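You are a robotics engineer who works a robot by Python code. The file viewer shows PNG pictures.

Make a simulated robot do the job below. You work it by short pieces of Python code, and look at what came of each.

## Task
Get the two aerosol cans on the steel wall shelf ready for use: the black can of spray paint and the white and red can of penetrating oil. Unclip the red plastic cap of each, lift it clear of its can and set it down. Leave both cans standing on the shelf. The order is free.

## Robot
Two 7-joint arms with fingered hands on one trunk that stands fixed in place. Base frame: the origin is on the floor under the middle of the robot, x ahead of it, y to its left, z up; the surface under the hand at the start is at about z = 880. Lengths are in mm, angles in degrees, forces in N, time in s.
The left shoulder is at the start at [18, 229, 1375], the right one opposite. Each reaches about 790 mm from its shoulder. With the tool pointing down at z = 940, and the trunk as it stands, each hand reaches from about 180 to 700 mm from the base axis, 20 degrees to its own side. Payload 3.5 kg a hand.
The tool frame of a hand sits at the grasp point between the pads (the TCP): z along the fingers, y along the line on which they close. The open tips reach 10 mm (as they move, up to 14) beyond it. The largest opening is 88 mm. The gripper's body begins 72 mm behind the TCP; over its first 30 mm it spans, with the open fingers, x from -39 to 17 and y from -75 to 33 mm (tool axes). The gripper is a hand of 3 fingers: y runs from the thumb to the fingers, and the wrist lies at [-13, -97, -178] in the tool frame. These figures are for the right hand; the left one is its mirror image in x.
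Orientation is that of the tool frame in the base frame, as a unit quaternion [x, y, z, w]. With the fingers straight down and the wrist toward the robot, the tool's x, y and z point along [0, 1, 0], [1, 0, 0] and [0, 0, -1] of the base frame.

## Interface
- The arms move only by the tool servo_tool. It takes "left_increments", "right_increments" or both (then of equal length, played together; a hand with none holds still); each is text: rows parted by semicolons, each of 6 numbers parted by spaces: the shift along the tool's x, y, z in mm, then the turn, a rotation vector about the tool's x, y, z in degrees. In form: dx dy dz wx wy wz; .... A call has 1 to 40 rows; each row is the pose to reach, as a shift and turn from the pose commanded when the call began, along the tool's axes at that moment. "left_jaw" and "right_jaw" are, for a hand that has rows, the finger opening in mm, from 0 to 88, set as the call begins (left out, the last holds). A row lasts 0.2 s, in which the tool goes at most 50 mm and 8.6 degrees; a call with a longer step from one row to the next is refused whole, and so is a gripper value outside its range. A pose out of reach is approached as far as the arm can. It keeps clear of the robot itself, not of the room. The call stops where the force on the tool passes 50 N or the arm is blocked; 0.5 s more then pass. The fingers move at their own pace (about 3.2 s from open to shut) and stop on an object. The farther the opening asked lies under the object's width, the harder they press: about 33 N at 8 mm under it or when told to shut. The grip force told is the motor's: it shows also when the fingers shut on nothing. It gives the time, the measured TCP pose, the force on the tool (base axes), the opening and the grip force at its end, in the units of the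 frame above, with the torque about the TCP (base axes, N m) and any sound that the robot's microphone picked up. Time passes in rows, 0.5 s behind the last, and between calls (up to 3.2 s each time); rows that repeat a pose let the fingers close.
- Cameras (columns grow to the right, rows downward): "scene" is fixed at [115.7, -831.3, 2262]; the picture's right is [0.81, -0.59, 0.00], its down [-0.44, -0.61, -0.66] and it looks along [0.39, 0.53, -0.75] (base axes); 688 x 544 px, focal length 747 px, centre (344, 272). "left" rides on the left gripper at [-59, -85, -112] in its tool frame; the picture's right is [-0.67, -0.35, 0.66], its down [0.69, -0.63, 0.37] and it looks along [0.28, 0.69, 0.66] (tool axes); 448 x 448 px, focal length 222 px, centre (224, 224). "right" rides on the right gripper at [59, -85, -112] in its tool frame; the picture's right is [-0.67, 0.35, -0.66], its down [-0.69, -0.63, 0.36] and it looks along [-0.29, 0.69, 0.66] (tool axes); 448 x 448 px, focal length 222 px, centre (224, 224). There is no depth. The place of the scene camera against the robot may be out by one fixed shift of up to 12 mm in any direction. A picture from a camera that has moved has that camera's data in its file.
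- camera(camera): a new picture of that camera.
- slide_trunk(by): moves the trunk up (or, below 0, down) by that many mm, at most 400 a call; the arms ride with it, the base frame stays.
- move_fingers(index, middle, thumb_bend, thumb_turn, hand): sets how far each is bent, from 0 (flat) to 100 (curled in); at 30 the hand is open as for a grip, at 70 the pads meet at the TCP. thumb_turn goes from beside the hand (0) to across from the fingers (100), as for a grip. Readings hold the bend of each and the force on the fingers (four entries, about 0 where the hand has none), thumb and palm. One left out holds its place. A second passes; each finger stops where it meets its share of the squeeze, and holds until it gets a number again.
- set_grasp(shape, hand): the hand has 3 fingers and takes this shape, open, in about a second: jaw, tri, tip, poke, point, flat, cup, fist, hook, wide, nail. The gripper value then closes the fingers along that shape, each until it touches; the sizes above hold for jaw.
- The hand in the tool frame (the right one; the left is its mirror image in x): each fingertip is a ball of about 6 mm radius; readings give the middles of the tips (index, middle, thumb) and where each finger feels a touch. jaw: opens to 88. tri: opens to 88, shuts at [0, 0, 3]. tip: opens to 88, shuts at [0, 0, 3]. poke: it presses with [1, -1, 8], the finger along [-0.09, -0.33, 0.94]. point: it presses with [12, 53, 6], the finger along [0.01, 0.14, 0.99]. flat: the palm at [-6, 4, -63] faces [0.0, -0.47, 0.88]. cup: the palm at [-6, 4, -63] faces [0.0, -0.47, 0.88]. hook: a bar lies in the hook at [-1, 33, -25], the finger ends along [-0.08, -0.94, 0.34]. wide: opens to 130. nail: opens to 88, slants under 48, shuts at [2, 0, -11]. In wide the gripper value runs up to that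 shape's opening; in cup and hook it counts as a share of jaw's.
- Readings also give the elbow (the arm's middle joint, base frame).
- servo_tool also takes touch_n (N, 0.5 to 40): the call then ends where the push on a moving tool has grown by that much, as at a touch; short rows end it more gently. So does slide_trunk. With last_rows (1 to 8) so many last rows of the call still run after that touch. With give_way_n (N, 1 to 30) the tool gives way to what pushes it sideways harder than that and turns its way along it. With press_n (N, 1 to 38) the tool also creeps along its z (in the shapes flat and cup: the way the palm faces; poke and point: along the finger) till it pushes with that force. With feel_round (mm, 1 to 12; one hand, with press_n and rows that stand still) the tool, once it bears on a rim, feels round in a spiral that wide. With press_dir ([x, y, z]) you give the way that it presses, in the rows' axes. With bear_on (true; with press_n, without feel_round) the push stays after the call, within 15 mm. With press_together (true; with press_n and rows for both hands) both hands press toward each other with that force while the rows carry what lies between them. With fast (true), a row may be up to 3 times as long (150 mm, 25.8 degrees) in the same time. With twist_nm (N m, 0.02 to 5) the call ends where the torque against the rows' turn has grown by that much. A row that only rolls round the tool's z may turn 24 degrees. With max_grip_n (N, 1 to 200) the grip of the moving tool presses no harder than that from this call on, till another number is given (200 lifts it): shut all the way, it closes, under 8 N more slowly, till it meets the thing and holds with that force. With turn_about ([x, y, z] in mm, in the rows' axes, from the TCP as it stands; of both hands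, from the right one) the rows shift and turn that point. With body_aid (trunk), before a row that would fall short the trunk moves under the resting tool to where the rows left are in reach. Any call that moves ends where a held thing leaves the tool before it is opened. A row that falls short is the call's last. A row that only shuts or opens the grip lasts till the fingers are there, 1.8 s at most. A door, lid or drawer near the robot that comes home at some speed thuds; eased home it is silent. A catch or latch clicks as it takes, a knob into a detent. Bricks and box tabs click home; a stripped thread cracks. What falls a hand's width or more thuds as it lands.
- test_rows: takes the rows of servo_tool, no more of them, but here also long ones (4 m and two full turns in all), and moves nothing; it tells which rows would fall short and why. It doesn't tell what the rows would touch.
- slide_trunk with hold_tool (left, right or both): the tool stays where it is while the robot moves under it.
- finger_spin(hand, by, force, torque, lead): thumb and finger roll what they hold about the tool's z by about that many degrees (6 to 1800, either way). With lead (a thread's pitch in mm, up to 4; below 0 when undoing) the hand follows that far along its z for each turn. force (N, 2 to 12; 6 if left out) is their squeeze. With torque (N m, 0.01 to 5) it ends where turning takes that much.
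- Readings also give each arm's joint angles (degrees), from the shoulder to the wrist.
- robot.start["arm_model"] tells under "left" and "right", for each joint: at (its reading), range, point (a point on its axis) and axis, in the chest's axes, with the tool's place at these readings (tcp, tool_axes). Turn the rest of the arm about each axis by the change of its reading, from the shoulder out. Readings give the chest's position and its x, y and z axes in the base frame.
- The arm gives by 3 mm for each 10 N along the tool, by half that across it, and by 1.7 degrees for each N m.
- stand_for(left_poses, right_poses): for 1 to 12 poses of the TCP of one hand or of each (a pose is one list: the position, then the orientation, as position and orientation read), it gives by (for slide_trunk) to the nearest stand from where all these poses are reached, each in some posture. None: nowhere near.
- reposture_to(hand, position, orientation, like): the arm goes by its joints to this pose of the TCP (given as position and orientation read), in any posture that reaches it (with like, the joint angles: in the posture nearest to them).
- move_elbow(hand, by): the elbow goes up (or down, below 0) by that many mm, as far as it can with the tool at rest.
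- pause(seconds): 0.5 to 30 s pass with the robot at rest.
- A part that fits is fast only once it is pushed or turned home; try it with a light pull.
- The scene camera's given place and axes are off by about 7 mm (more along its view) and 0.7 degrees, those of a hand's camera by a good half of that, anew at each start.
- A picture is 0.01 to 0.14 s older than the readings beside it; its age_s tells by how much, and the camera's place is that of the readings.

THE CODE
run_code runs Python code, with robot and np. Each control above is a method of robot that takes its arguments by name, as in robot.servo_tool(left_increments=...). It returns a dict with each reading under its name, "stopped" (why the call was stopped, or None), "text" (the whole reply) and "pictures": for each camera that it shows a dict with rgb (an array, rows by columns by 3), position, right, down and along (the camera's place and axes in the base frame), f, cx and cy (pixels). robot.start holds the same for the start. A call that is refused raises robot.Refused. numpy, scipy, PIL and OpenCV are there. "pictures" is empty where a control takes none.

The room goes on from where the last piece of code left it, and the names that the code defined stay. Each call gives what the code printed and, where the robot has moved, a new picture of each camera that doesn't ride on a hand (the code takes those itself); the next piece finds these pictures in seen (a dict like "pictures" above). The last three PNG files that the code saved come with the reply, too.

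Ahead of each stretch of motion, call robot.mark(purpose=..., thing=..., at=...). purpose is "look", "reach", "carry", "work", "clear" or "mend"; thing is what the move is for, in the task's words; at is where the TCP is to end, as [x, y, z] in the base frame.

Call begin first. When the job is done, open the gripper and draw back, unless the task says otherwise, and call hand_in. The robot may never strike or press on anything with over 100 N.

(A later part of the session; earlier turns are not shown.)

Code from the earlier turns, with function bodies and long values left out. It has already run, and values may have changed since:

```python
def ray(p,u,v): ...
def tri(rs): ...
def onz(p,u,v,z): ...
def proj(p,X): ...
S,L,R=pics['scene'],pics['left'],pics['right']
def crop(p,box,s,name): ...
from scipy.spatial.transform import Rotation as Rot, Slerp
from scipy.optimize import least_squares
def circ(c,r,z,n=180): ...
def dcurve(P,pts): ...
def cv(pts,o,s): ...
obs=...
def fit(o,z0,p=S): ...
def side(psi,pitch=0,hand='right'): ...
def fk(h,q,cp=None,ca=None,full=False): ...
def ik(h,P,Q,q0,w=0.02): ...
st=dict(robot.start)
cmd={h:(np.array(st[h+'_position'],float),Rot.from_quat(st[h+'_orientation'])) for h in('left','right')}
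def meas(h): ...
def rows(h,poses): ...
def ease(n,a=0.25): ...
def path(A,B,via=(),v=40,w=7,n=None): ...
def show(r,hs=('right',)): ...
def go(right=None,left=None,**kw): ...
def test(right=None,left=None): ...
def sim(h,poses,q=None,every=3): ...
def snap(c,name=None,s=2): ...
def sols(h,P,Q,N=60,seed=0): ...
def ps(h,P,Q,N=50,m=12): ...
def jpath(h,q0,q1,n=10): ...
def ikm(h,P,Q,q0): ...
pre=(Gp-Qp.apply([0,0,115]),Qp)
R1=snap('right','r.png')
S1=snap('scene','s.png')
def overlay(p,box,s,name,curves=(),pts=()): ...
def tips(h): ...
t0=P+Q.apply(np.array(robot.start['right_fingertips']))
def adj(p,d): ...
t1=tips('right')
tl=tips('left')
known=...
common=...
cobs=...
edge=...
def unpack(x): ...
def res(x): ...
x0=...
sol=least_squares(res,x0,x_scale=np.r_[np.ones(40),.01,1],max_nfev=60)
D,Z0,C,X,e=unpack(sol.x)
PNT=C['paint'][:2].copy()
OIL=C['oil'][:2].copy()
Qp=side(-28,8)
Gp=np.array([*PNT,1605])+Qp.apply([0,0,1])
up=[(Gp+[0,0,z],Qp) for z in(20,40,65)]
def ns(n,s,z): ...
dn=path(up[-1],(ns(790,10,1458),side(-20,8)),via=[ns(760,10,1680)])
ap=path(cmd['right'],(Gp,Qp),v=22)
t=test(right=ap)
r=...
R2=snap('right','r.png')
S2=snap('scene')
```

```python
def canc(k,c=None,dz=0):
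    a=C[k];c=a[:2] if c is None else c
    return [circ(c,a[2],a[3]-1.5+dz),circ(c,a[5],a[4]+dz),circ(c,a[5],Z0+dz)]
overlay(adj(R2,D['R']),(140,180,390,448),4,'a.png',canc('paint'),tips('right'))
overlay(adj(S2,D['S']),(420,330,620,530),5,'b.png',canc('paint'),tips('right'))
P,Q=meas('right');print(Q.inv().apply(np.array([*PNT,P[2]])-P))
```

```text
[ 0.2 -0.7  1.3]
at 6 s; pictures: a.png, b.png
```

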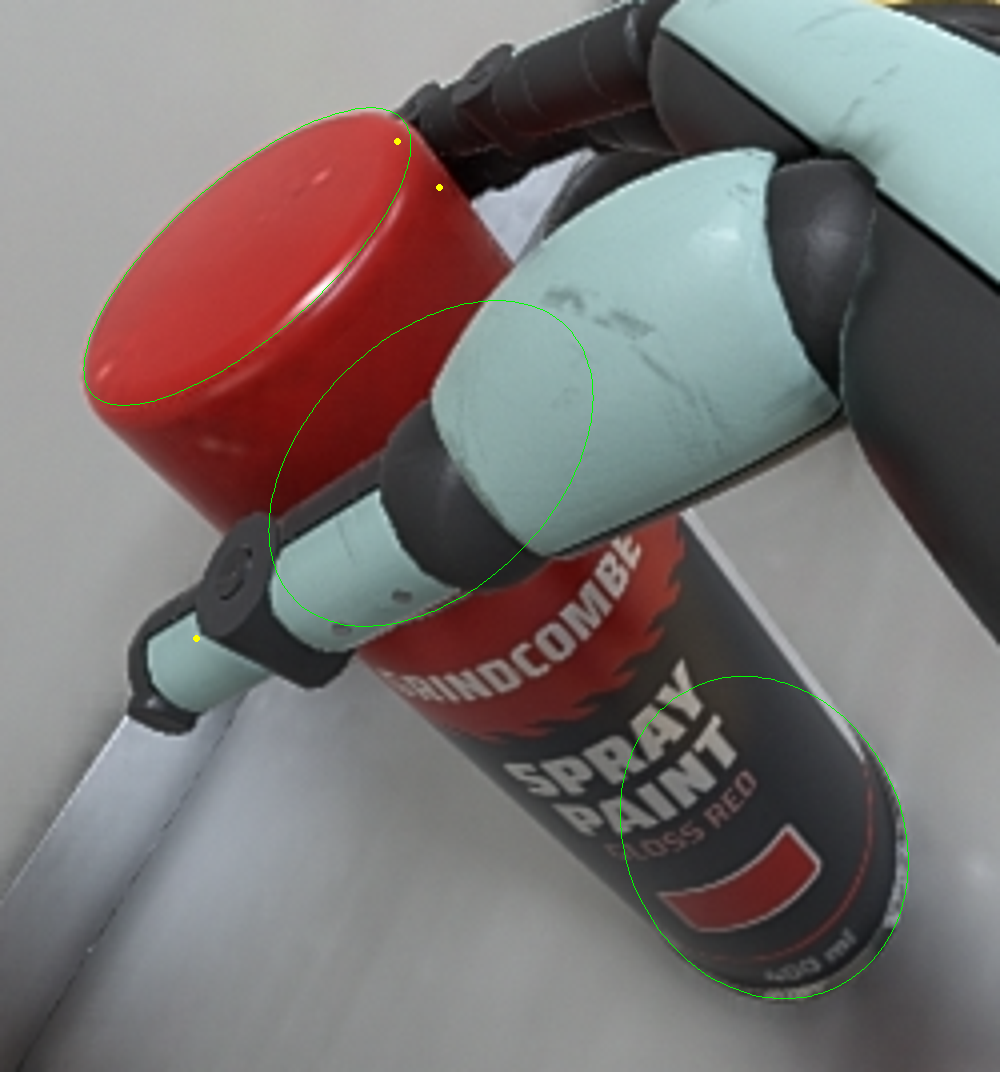

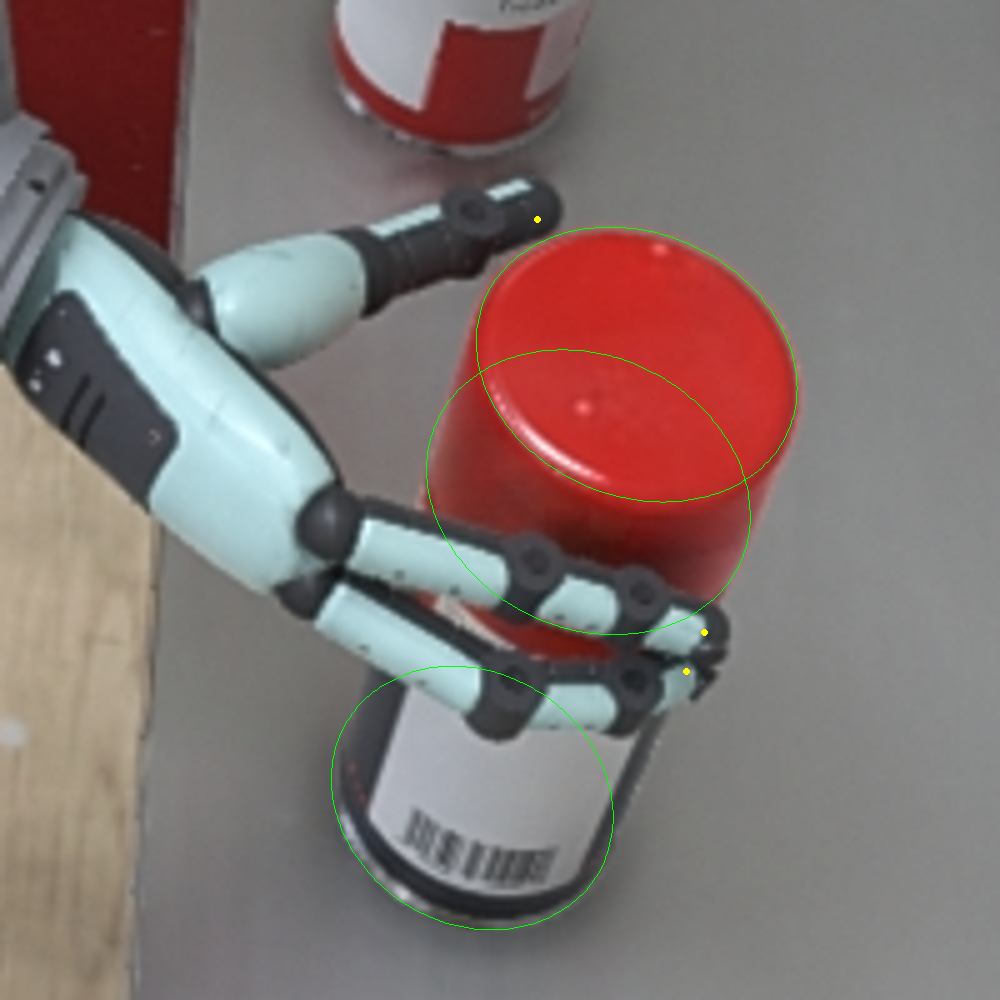

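```python
robot.mark(purpose='work',thing='red cap of the spray paint can',at=[float(v) for v in Gp+[0,0,10]])
Gp=Gp+Qp.apply([0,0,1.5])
r=go(right=[(Gp,Qp)]*4,right_jaw=48);show(r)
if not r['stopped'] and r['right_grip_width']>55 and r['right_grip_force']>15:
    r=go(right=[(Gp+[0,0,z],Qp) for z in(1.5,3.5,6,8,10,10,10)]);show(r);print(r['text'])
R3=snap('right');S3=snap('scene')
overlay(adj(R3,D['R']),(140,180,390,448),4,'a.png',canc('paint'),tips('right'))
overlay(adj(S3,D['S']),(420,330,620,530),5,'b.png',canc('paint'),tips('right'))
```

```text
t 7.8 stopped None
right {'position': [510.5, -641.5, 1604.9], 'orientation': [0.733, -0.184, 0.636, 0.157], 'contact_force': [0.8, -0.6, -0.2], 'mean force': [0.04, -0.22, 0.18], 'ft_torque': [-0.09, 0.04, 0.01], 'grip_width': 60.6, 'grip_force': 33.0, 'shape': 'jaw', 'bend': [42.0, 42.0, 46.0, 99.0], 'finger forces': [20.0, 10.9, 0.1, 0.0, 30.7, 0.0], 'fingertips': [[3.6, 35.7, 4.0], [-10.4, 37.2, 2.2], [0.0, -33.3, 3.2]], 'touch': [[4.4, 34.0, 4.8], [-9.7, 33.5, 3.0], [0.4, -30.9, 2.9]], 'joint angles': [133.3, 23.0, 116.0, 72.4, 36.0, 14.8, -90.9], 'elbow': [253.3, -225.8, 1570.3]}
t 9.7 stopped None
right {'position': [511.9, -642.8, 1615.1], 'orientation': [0.732, -0.185, 0.637, 0.156], 'contact_force': [0.4, -0.2, -5.2], 'mean force': [-0.04, 0.11, -3.71], 'ft_torque': [0.02, 0.03, 0.0], 'grip_width': 56.4, 'grip_force': 27.0, 'shape': 'jaw', 'bend': [43.0, 43.0, 48.0, 99.0], 'finger forces': [11.9, 6.2, 0.1, 0.0, 18.0, 0.0], 'fingertips': [[4.0, 35.4, 2.6], [-9.7, 35.4, 2.4], [0.3, -35.5, 2.5]], 'touch': [[3.7, 33.0, 2.8], [-10.0, 32.2, 2.5], [0.3, -31.4, 2.6]], 'joint angles': [133.1, 23.5, 114.7, 70.3, 35.1, 17.3, -90.8], 'elbow': [252.8, -230.7, 1567.9]}
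clock: 9.7
left_position: [279.5, -29.1, 1703.2]
left_orientation: [0.707, 0.707, 0.0, -0.001]
left_contact_force: [0.0, 0.6, -0.6]
left_mean force: [-0.07, 0.17, -0.16]
left_ft_torque: [0.01, -0.03, -0.02]
left_grip_width: 87.6
left_grip_force: 0.0
left_shape: jaw
left_bend: [30.0, 30.0, 30.0, 97.0]
left_finger forces: [0.0, 0.1, 0.0, 0.0, 0.0, 0.1]
left_fingertips: [[-4.8, 48.5, 2.4], [8.2, 49.9, 3.0], [-0.3, -50.2, 0.6]]
left_joint angles: [162.4, 21.5, -81.9, 25.4, -143.2, 163.2, 149.8]
left_elbow: [107.6, 137.2, 1649.2]
right_position: [511.9, -642.8, 1615.1]
right_orientation: [0.732, -0.185, 0.637, 0.156]
right_contact_force: [0.4, -0.2, -5.2]
right_mean force: [-0.04, 0.11, -3.71]
right_ft_torque: [0.02, 0.03, 0.0]
right_grip_width: 56.4
right_grip_force: 27.0
right_shape: jaw
right_bend: [43.0, 43.0, 48.0, 99.0]
right_finger forces: [11.9, 6.2, 0.1, 0.0, 18.0, 0.0]
right_fingertips: [[4.0, 35.4, 2.6], [-9.7, 35.4, 2.4], [0.3, -35.5, 2.5]]
right_touch: [[3.7, 33.0, 2.8], [-10.0, 32.2, 2.5], [0.3, -31.4, 2.6]]
right_joint angles: [133.1, 23.5, 114.7, 70.3, 35.1, 17.3, -90.8]
right_elbow: [252.8, -230.7, 1567.9]
right joints allow a turn about the tool's z of: [70.0, -190.0]
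trunk travel left (down, up): [-410.0, 44.0]
chest position: [-25.4, -2.4, 1335.8]
chest axes: [[1.0, 0.0, -0.0083], [0.0, 1.0, 0.0018], [0.0083, -0.0018, 1.0]]
at 10 s; pictures: scene, a.png, b.png
```

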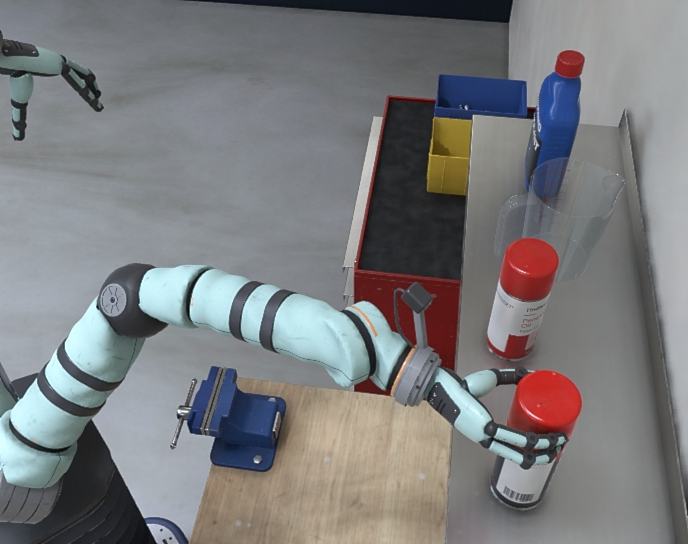

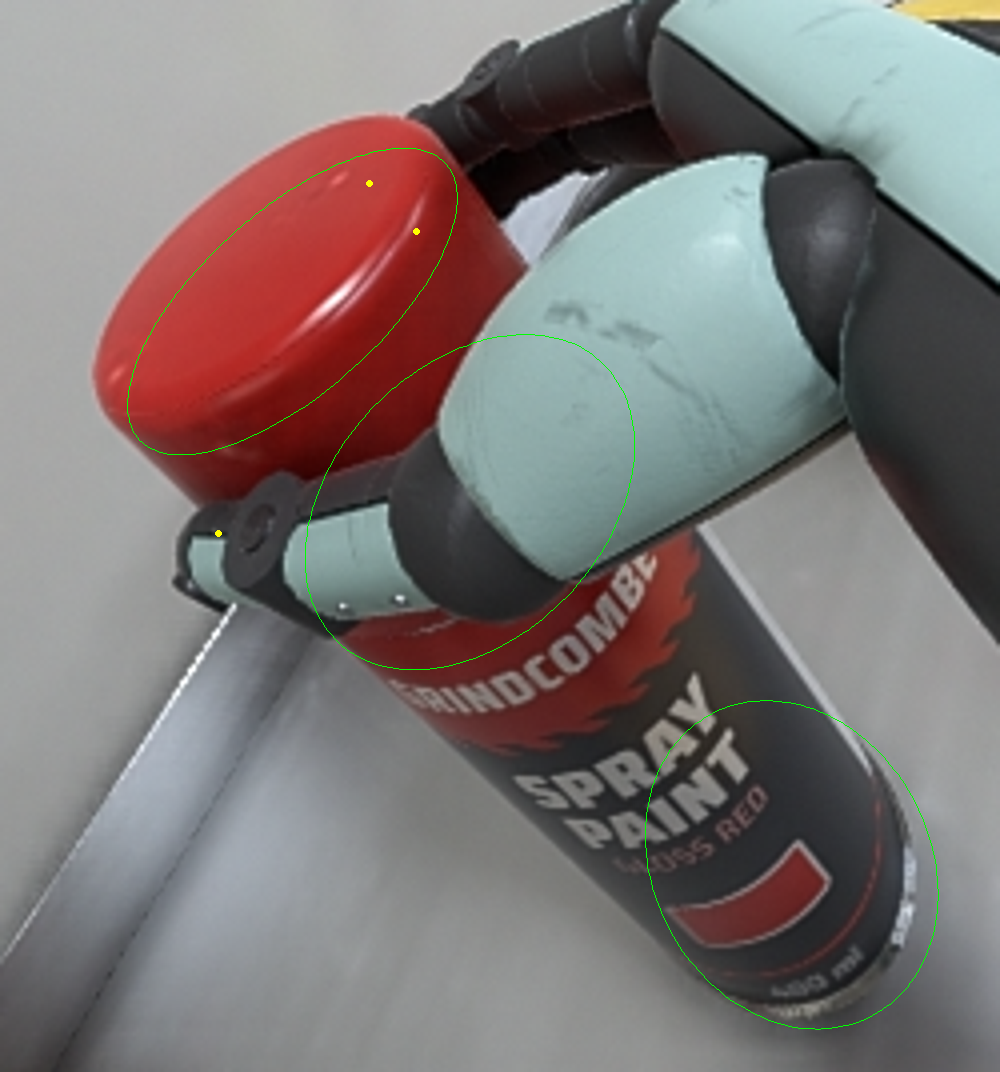

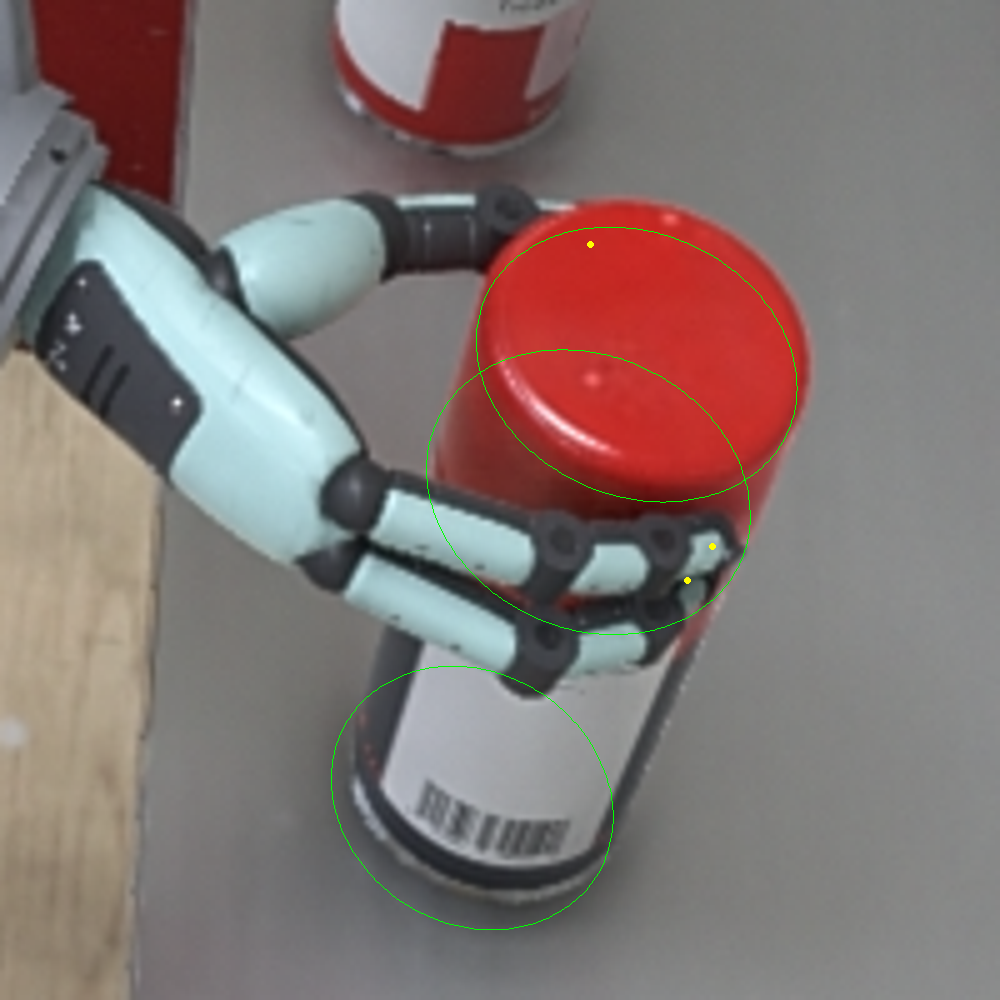

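```python
for M,pr,pl in(((500,-300),20,-100),((520,-250),25,-100),((540,-200),30,-95),((540,-150),35,-90)):
    print(M,pr,pl)
    for z,pit in((1630,8),(1565,0)):
        q,e,m=ikm('right',np.array([*M,z],float),side(pr,pit),np.array([70,20,10,110,130,100,-110.]))
        print('  R',z,q.round(),round(e,1),round(m),fk('right',q,full=True)[2][3].round())
    for q0 in([70,0,-30,60,-130,-80,110.],[70,0,-30,60,0,80,-110.],[70,0,-30,60,130,80,110.],[70,0,-30,60,0,-80,-110.]):
        q,e,m=ikm('left',np.array([*M,1493.]),side(pl,0,'left'),np.array(q0))
        print('  L',q.round(),round(e,1),round(m),fk('left',q,full=True)[2][3].round())
    pp=path(cmd['right'],(np.array([*M,1630.]),side(pr,8)),via=[(450,-540,1640)],v=25,w=4)
    print('  ',test(right=pp).split('\n')[0])
    lp=path(cmd['left'],(np.array([*M,1493.]),side(pl,0,'left')))
    print('  ',len(lp),test(left=lp).split('\n')[0])
print(side(-90,0,'left').as_matrix())
```

```text
(500, -300) 20 -100
  R 1630 [  80.   38.    7.  107.  132.  140. -134.] 0.1 24 [ 314. -344. 1365.]
  R 1565 [  67.   19.   17.  121.  128.  124. -133.] 0.0 23 [ 318. -282. 1266.]
  L [ 109.   12.  -73.   58. -125.   11.  -46.] 0.0 35 [ 310.  148. 1442.]
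  L [ 109.   12.  -73.   58. -125.   11.  -46.] 0.0 35 [ 310.  148. 1442.]
  L [ 123.   13. -100.   58.  123.    9.   95.] 0.0 36 [ 283.  134. 1501.]
  L [ 118.   13.  -90.   58.  -19.   -5. -127.] 0.0 36 [ 295.  142. 1481.]
   every row is in reach
   16 left hand would fall short: row 4, 5, 6, 7, 8, 9, 10, 11, 12, 13, 14, 15, 16 (row 4: joint 5, 7 at its end (1 is at the shoulder); short by 28.0 mm and 6.0 degrees; another posture of the arm reaches the last pose; with body_aid the robot looks for a place from which the rows are in reach)
(520, -250) 25 -100
  R 1630 [  83.   26.    9.  104.  128.  135. -137.] 0.0 29 [ 330. -286. 1359.]
  R 1565 [  69.   14.   14.  118.  129.  120. -129.] 0.0 26 [ 321. -252. 1265.]
  L [ 109.   21.  -78.   64. -120.    5.  -44.] 0.0 44 [ 316.  192. 1455.]
  L [ 106.   20.  -74.   64. -113.    8.  -56.] 0.0 43 [ 320.  193. 1445.]
  L [106.  20. -74.  64.  71.  -8. 128.] 0.0 43 [ 319.  193. 1445.]
  L [ 114.   21.  -87.   64.  -30.   -3. -121.] 0.0 44 [ 308.  188. 1477.]
   every row is in reach
   16 left hand would fall short: row 4, 5, 6, 7, 8, 9, 10, 11, 12, 13, 14, 15, 16 (row 4: joint 5, 7 at its end (1 is at the shoulder); short by 26.0 mm and 6.0 degrees; another posture of the arm reaches the last pose; with body_aid the robot looks for a place from which the rows are in reach)
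(540, -200) 30 -95
  R 1630 [  85.   16.   11.  100.  128.  128. -135.] 0.0 36 [ 335. -235. 1356.]
  R 1565 [  70.   11.   10.  114.  133.  114. -123.] 0.0 30 [ 322. -232. 1267.]
  L [  95.   24.  -59.   72. -128.   22.  -63.] 0.0 36 [ 332.  230. 1400.]
  L [  95.   24.  -59.   72. -128.   22.  -63.] 0.0 36 [ 332.  230. 1400.]
  L [ 95.  23. -58.  72.  64. -23. 127.] 0.0 45 [ 332.  230. 1398.]
  L [ 115.   29.  -92.   72.  -19.   -8. -127.] 0.0 45 [ 304.  227. 1493.]
   every row is in reach
   16 left hand would fall short: row 4, 5, 6, 7, 8, 9, 10, 11, 12, 13, 14, 15, 16 (row 4: joint 5, 7 at its end (1 is at the shoulder); short by 26.0 mm and 6.0 degrees; another posture of the arm reaches the last pose; with body_aid the robot looks for a place from which the rows are in reach)
(540, -150) 35 -90
  R 1630 [  87.   12.    9.   99.  129.  127. -132.] 0.0 35 [ 334. -211. 1357.]
  R 1565 [  71.    9.    6.  113.  135.  113. -119.] 0.0 29 [ 322. -218. 1269.]
  L [  88.   29.  -51.   83. -141.   33.  -60.] 0.1 23 [ 332.  271. 1374.]
  L [  88.   29.  -51.   83. -141.   33.  -60.] 0.1 23 [ 332.  271. 1374.]
  L [ 82.  23. -40.  83.  58. -41. 127.] 0.0 45 [ 333.  252. 1338.]
  L [ 118.   38.  -98.   84.  -10.  -16. -127.] 0.0 45 [ 289.  268. 1516.]
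   every row is in reach
   16 left hand would fall short: row 4, 5, 6, 7, 8, 9, 10, 11, 12, 13, 14, 15, 16 (row 4: joint 5, 7 at its end (1 is at the shoulder); short by 26.0 mm and 7.0 degrees; another posture of the arm reaches the last pose; with body_aid the robot looks for a place from which the rows are in reach)
[[ 0.  1.  0.]
 [ 0.  0. -1.]
 [-1.  0.  0.]]
at 10 s; pictures: scene
```

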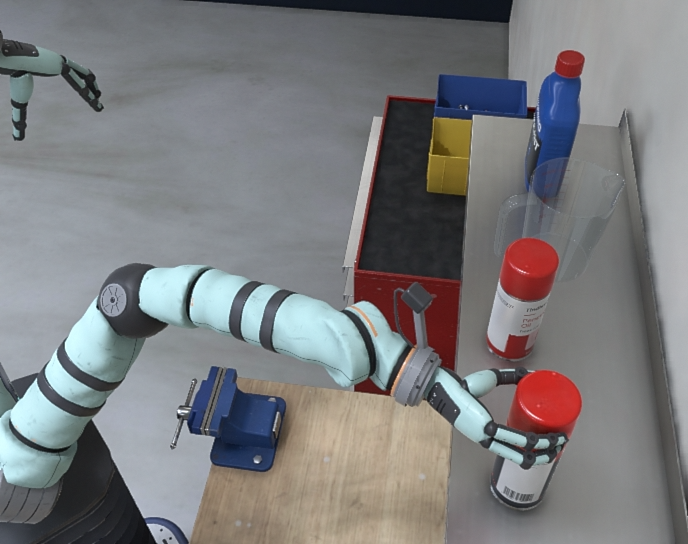

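```python
M=np.array([540,-200.]);QRm=side(30,8);QL=side(-95,0,'left')
V=lambda xy,z:np.array([xy[0],xy[1],z],float)
chain=[(V((470,-560),1630),side(-18,8)),(V((490,-380),1630),side(10,8)),(V(M,1630),QRm),(V(M,1690),QRm),(V((510,-380),1620),side(5,8)),(ns(790,15,1490),side(-20,8)),(ns(790,15,1458),side(-20,8)),(ns(710,-20,1475),side(-20,8)),
 (V(M,1565)-QRm.apply([0,0,70]),QRm),(V(M,1565),QRm),(V((490,-380),1565),side(10,8)),(V(PNT,1560),Qp),(V(PNT,1542),Qp),(V(PNT,1542)-Qp.apply([0,0,80]),Qp),(V(OIL,1585)-side(0,5).apply([0,0,80]),side(0,5)),(V(OIL,1585),side(0,5))]
print(test(right=chain))
Lpre=(V(M,1493)-QL.apply([0,0,90]),QL)
qL=np.array(st['left_joint angles'])
for q0 in([75,25,-35,85,-140,45,-60.],[75,25,-35,85,58,-45,127.]):
    q,e=ik('left',*Lpre,np.array(q0));print(q,e);jpath('left',qL,q)
ps('left',*Lpre,N=60,m=8)
```

```text
every row is in reach
right fingertips at the last pose, as now bent (base frame): [[659.0, -519.0, 1589.0], [657.0, -519.0, 1576.0], [658.0, -447.0, 1586.0]]
[  80.1   28.3  -37.9   82.2 -121.6   37.   -91.2] 0.019385594906888085
  0.0 [ 277.  -26. 1705.] n 214 wr [ 180.  -13. 1883.] elb [ 107.  137. 1649.] dP 658 dO 595
  0.1 [ 340.   -3. 1671.] n 243 wr [ 243.  -22. 1848.] elb [ 149.  146. 1635.] dP 660 dO 576
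  0.2 [ 407.   10. 1642.] n 281 wr [ 298.  -26. 1809.] elb [ 187.  156. 1616.] dP 659 dO 553
  0.3 [ 473.    7. 1614.] n 330 wr [ 344.  -26. 1766.] elb [ 223.  168. 1592.] dP 649 dO 524
  0.4 [ 530.  -14. 1585.] n 385 wr [ 381.  -22. 1722.] elb [ 254.  181. 1563.] dP 627 dO 487
  0.5 [ 570.  -47. 1558.] n 436 wr [ 410.  -14. 1678.] elb [ 281.  196. 1531.] dP 597 dO 446
  0.6 [ 590.  -82. 1534.] n 475 wr [ 432.   -3. 1635.] elb [ 302.  212. 1495.] dP 564 dO 408
  0.7 [ 591. -111. 1517.] n 496 wr [ 449.   12. 1593.] elb [ 318.  229. 1457.] dP 536 dO 379
  0.8 [ 580. -126. 1505.] n 499 wr [ 459.   30. 1554.] elb [ 328.  247. 1418.] dP 520 dO 366
  0.9 [ 563. -126. 1498.] n 487 wr [ 465.   51. 1516.] elb [ 332.  265. 1377.] dP 518 dO 371
  1.0 [ 548. -110. 1493.] n 465 wr [ 467.   75. 1480.] elb [ 330.  283. 1336.] dP 532 dO 389
[ 78.2  25.6 -33.5  82.   76.7 -40.9 106.2] 0.014099134753498783
  0.0 [ 277.  -26. 1705.] n 214 wr [ 180.  -13. 1883.] elb [ 107.  137. 1649.] dP 658 dO 595
  0.1 [ 317.  -49. 1659.] n 259 wr [ 244.  -24. 1847.] elb [ 149.  145. 1634.] dP 623 dO 552
  0.2 [ 343.  -90. 1618.] n 306 wr [ 299.  -30. 1806.] elb [ 189.  154. 1614.] dP 576 dO 504
  0.3 [ 346. -141. 1592.] n 344 wr [ 344.  -31. 1763.] elb [ 225.  165. 1589.] dP 526 dO 463
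  0.4 [ 336. -184. 1597.] n 368 wr [ 380.  -28. 1718.] elb [ 256.  177. 1559.] dP 489 dO 439
  0.5 [ 336. -205. 1629.] n 382 wr [ 409.  -21. 1674.] elb [ 283.  191. 1526.] dP 470 dO 425
  0.6 [ 368. -198. 1668.] n 400 wr [ 431.   -9. 1631.] elb [ 305.  206. 1489.] dP 465 dO 406
  0.7 [ 430. -174. 1682.] n 427 wr [ 447.    6. 1591.] elb [ 321.  222. 1449.] dP 474 dO 384
  0.8 [ 501. -146. 1652.] n 457 wr [ 458.   26. 1552.] elb [ 330.  239. 1408.] dP 495 dO 373
  0.9 [ 547. -125. 1581.] n 475 wr [ 465.   49. 1515.] elb [ 334.  256. 1365.] dP 518 dO 376
  1.0 [ 548. -110. 1493.] n 465 wr [ 467.   75. 1480.] elb [ 330.  273. 1323.] dP 532 dO 389
    [ 72. -11.  13.  82.  62. -79.  89.] 12 [ 295.  123. 1255.]
    [ 73.  15. -19.  82.  74. -53. 101.] 38 [ 327.  235. 1287.]
    [ 78.  25. -33.  82.  77. -41. 106.] 48 [ 330.  272. 1321.]
    [ 88.  36. -53.  83.  79. -25. 113.] 59 [ 325.  305. 1381.]
    [ 97.  41. -69.  83.  75. -12. 122.] 50 [ 315.  314. 1428.]
    [105.  43. -81.  83.  45.  -4. 156.] 16 [ 305.  312. 1464.]
    [ 108.   44.  -86.   83.  -19.   -3. -136.] 36 [ 300.  309. 1478.]
    [  73.   14.  -18.   82. -136.   55. -108.] 28 [ 326.  230. 1283.]
    [  80.   28.  -38.   82. -122.   37.  -91.] 42 [ 330.  283. 1336.]
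    [  96.   41.  -68.   83. -111.   13.  -65.] 53 [ 316.  314. 1426.]
    [ 102.   43.  -78.   83. -121.    6.  -44.] 43 [ 308.  313. 1454.]
    [ 105.   43.  -81.   83. -137.    4.  -25.] 27 [ 305.  312. 1464.]
    [109.  44. -87.  83. 148.   3.  54.] 16 [ 299.  309. 1480.]
    [109.  44. -89.  83. 135.   4.  68.] 29 [ 298.  308. 1484.]
    [113.  44. -94.  83. 113.   7.  92.] 51 [ 292.  303. 1498.]
    [ 124.   41. -111.   83.  102.   19.  109.] 36 [ 274.  280. 1537.]
    [ 134.   35. -130.   82.  102.   34.  116.] 17 [ 251.  241. 1572.]
at 10 s; pictures: scene
```

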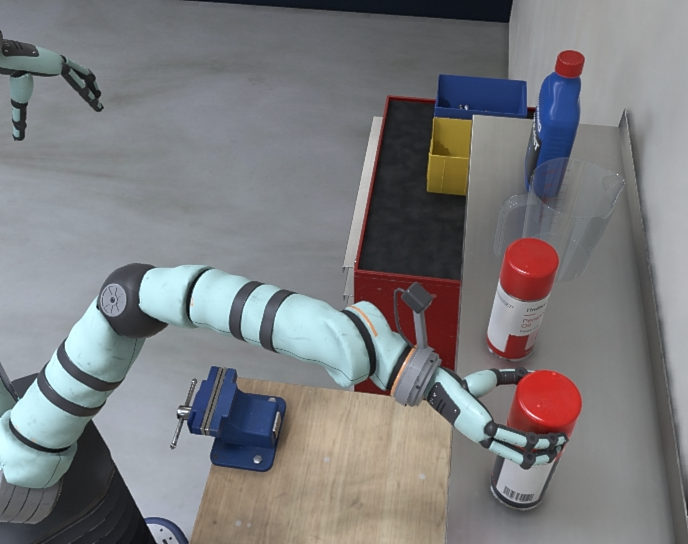

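```python
fl=lambda v:[float(x) for x in v]
r=go(right=[cmd['right']]*2,right_jaw=0);show(r)
LG=(V(M,1493)+QL.apply([0,0,7]),QL)
q,e=ik('left',*LG,np.array([76,15,-25,72,-130,45,-98.]));print(q,e)
if not r['stopped'] and r['right_mean force'][2]<-2.5:
    robot.mark(purpose='reach',thing='black can of spray paint',at=fl(LG[0]))
    r=robot.reposture_to(hand='left',position=fl(LG[0]),orientation=fl(QL.as_quat()),like=fl(q));st.update(r);show(r,('left','right'))
    cmd['left']=LG
R4=snap('right');S4=snap('scene');L4=snap('left','l.png')
overlay(adj(R4,D['R']),(140,180,390,448),4,'a.png',canc('paint',dz=10),tips('right'))
overlay(adj(S4,D['S']),(420,330,620,530),5,'b.png',canc('paint',dz=10),tips('right'))
```

```text
t 10.5 stopped None
right {'position': [512.0, -642.9, 1614.9], 'orientation': [0.732, -0.185, 0.637, 0.156], 'contact_force': [-0.1, 0.2, -3.1], 'mean force': [0.14, -0.24, -4.12], 'ft_torque': [0.02, 0.03, -0.01], 'grip_width': 48.9, 'grip_force': 33.1, 'shape': 'jaw', 'bend': [43.0, 43.0, 51.0, 99.0], 'finger forces': [21.1, 12.4, 0.0, 0.1, 33.4, 0.0], 'fingertips': [[4.3, 34.0, 3.5], [-9.7, 35.4, 2.4], [0.1, -34.5, 3.0]], 'touch': [[4.2, 32.5, 3.5], [-10.1, 33.1, 3.5], [0.1, -31.5, 2.1]], 'joint angles': [133.1, 23.5, 114.7, 70.3, 35.1, 17.3, -90.8], 'elbow': [252.8, -230.7, 1567.9]}
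[  82.5    7.7  -28.7   70.3 -139.3   43.1  -94.9] 0.0036889743060845455
t 14.7 stopped None
left {'position': [539.0, -208.2, 1494.4], 'orientation': [-0.52, -0.479, 0.523, -0.477], 'contact_force': [0.2, 0.2, -0.3], 'ft_torque': [-0.02, 0.01, -0.01], 'grip_width': 87.9, 'grip_force': 0.1, 'shape': 'jaw', 'bend': [30.0, 30.0, 30.0, 97.0], 'finger forces': [0.1, 0.0, 0.0, 0.0, 0.1, 0.0], 'fingertips': [[-4.8, 48.5, 2.4], [8.2, 49.9, 3.0], [-0.3, -50.2, 0.6]], 'joint angles': [129.8, 25.1, -116.3, 72.5, -50.6, -21.2, -65.9], 'elbow': [268.5, 191.9, 1546.5]}
right {'position': [511.9, -642.7, 1615.1], 'orientation': [0.732, -0.185, 0.637, 0.156], 'contact_force': [-0.2, 0.3, -3.8], 'ft_torque': [0.02, 0.02, -0.02], 'grip_width': 48.9, 'grip_force': 32.1, 'shape': 'jaw', 'bend': [43.0, 43.0, 51.0, 99.0], 'finger forces': [21.1, 12.3, 0.0, 0.0, 33.4, 0.0], 'fingertips': [[4.3, 34.0, 3.5], [-9.7, 35.4, 2.4], [0.1, -34.5, 3.0]], 'touch': [[5.0, 33.0, 3.4], [-10.2, 33.3, 3.2], [0.2, -32.8, 1.6]], 'joint angles': [132.8, 23.2, 114.0, 70.7, 37.9, 17.4, -93.1], 'elbow': [254.0, -228.2, 1571.9]}
at 15 s; pictures: scene, l.png, a.png, b.png
```

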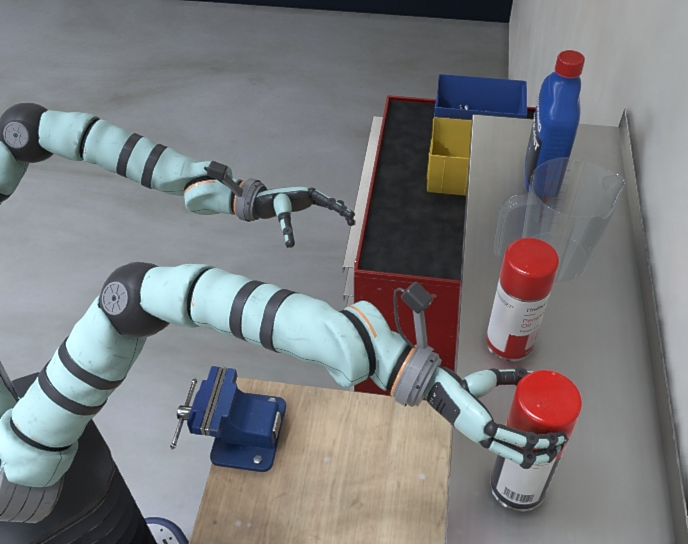

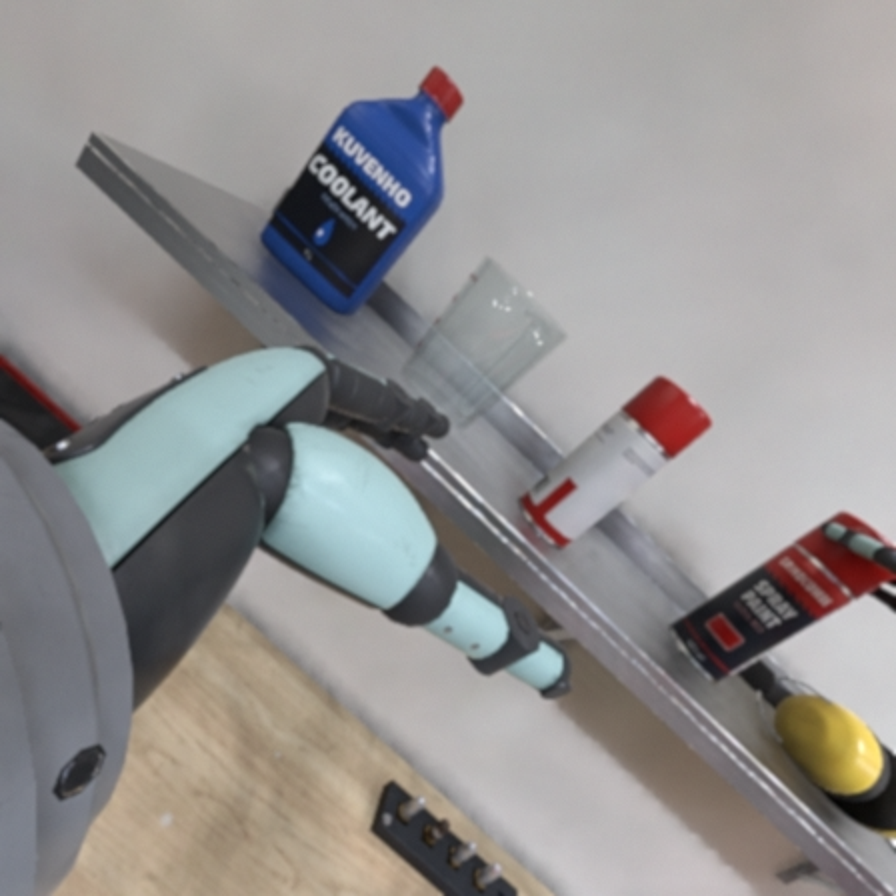

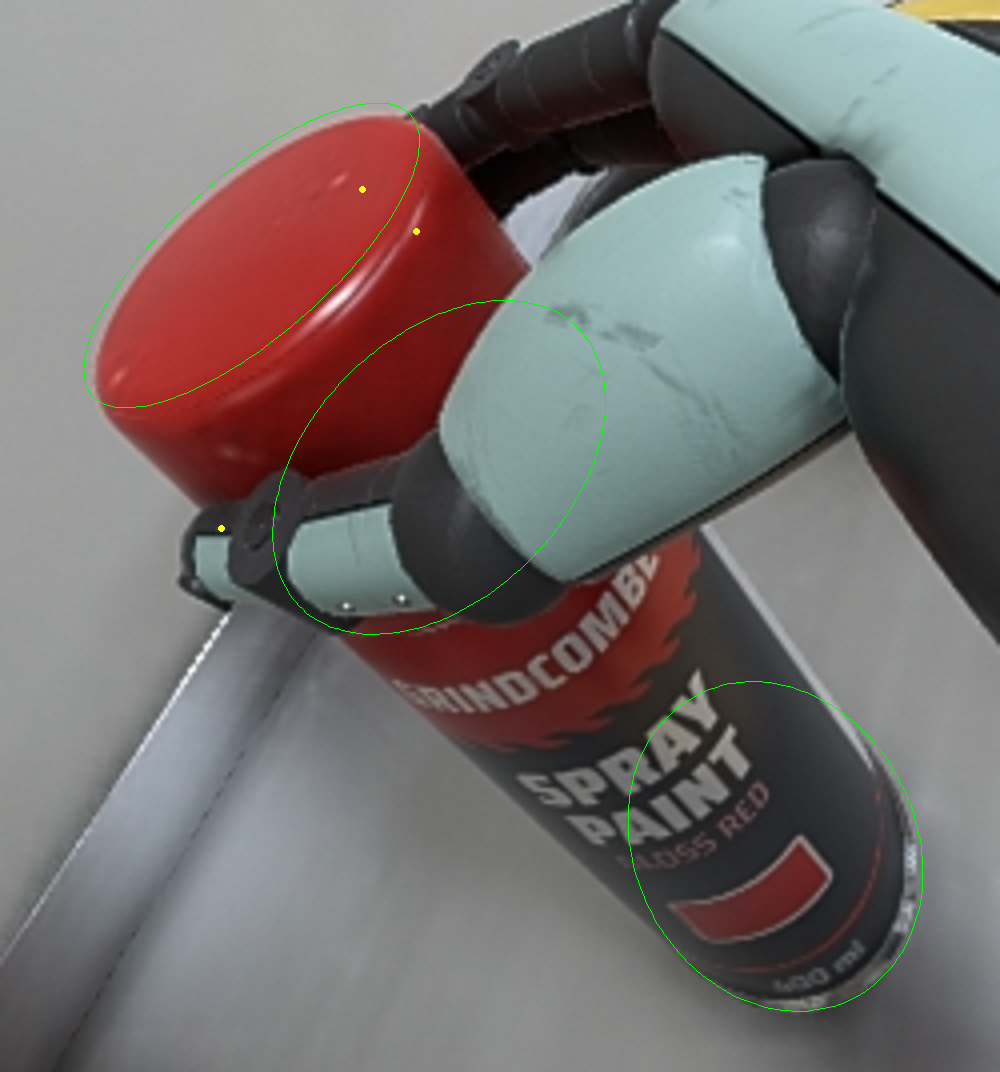

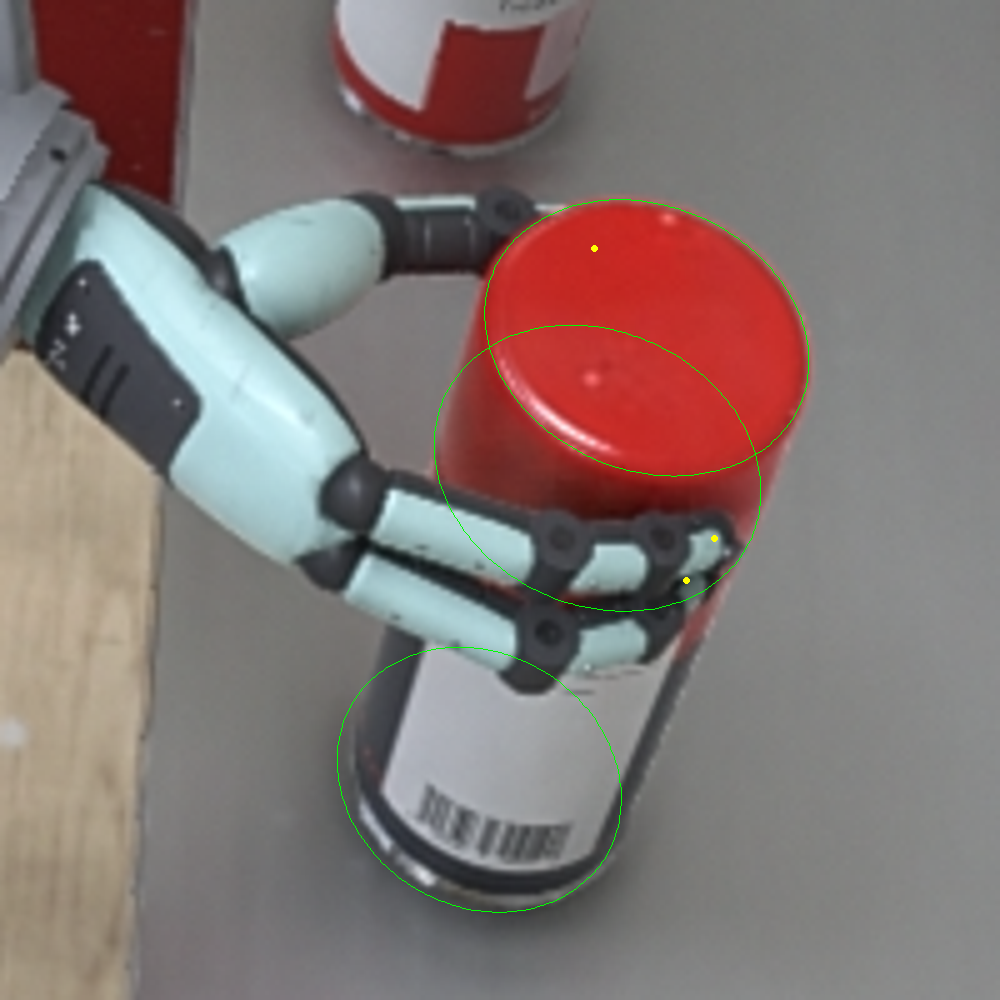

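```python
RM=V(M,1630);zl=QL.apply([0,0,1])
pp=path(cmd['right'],(RM+zl*60,QRm),via=[(495,-600,1640),RM+zl*200],v=26,w=4)
t=test(right=pp);print(len(pp),t)
if t.startswith('every'):
    robot.mark(purpose='carry',thing='black can of spray paint',at=fl(RM))
    r=go(right=pp);show(r,('right','left'))
R5=snap('right');S5=snap('scene');L5=snap('left')
P,Q=meas('right');cc=canc('paint',P[:2],P[2]-1605)
overlay(adj(R5,D['R']),(140,180,448,448),3,'a.png',cc,tips('left'))
overlay(adj(S5,D['S']),(200,100,450,330),4,'b.png',cc,tips('left'))
overlay(adj(L5,D['L']),(120,60,448,400),3,'c.png',cc,tips('left'))
```

```text
19 every row is in reach
right fingertips at the last pose, as now bent (base frame): [[553.0, -287.0, 1634.0], [552.0, -289.0, 1621.0], [518.0, -227.0, 1630.0]]
t 20.6 stopped None
right {'position': [533.4, -259.8, 1631.4], 'orientation': [0.727, 0.195, 0.636, -0.171], 'contact_force': [-0.3, 0.1, -4.4], 'ft_torque': [-0.03, -0.02, 0.02], 'grip_width': 48.6, 'grip_force': 33.0, 'shape': 'jaw', 'bend': [43.0, 43.0, 51.0, 100.0], 'finger forces': [21.0, 12.3, 0.0, 0.0, 33.3, 0.0], 'fingertips': [[4.3, 34.0, 3.5], [-9.7, 35.4, 2.4], [-1.2, -35.3, 2.8]], 'touch': [[3.7, 32.5, 2.5], [-10.5, 32.8, 2.9], [-1.1, -32.3, 2.5]], 'joint angles': [83.8, 21.7, 16.9, 102.2, 132.4, 129.4, -140.6], 'elbow': [332.7, -268.0, 1357.5]}
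left {'position': [539.5, -205.9, 1494.2], 'orientation': [-0.52, -0.479, 0.524, -0.476], 'contact_force': [-0.6, 0.2, 0.4], 'ft_torque': [0.01, 0.0, -0.01], 'grip_width': 87.9, 'grip_force': 0.0, 'shape': 'jaw', 'bend': [30.0, 30.0, 30.0, 97.0], 'finger forces': [0.1, 0.0, 0.0, 0.0, 0.0, 0.1], 'fingertips': [[-4.8, 48.5, 2.4], [8.2, 49.9, 3.0], [-0.3, -50.2, 0.6]], 'joint angles': [129.9, 25.0, -116.3, 72.4, -50.8, -21.1, -65.7], 'elbow': [268.3, 190.5, 1547.9]}
at 21 s; pictures: scene, a.png, b.png, c.png
```

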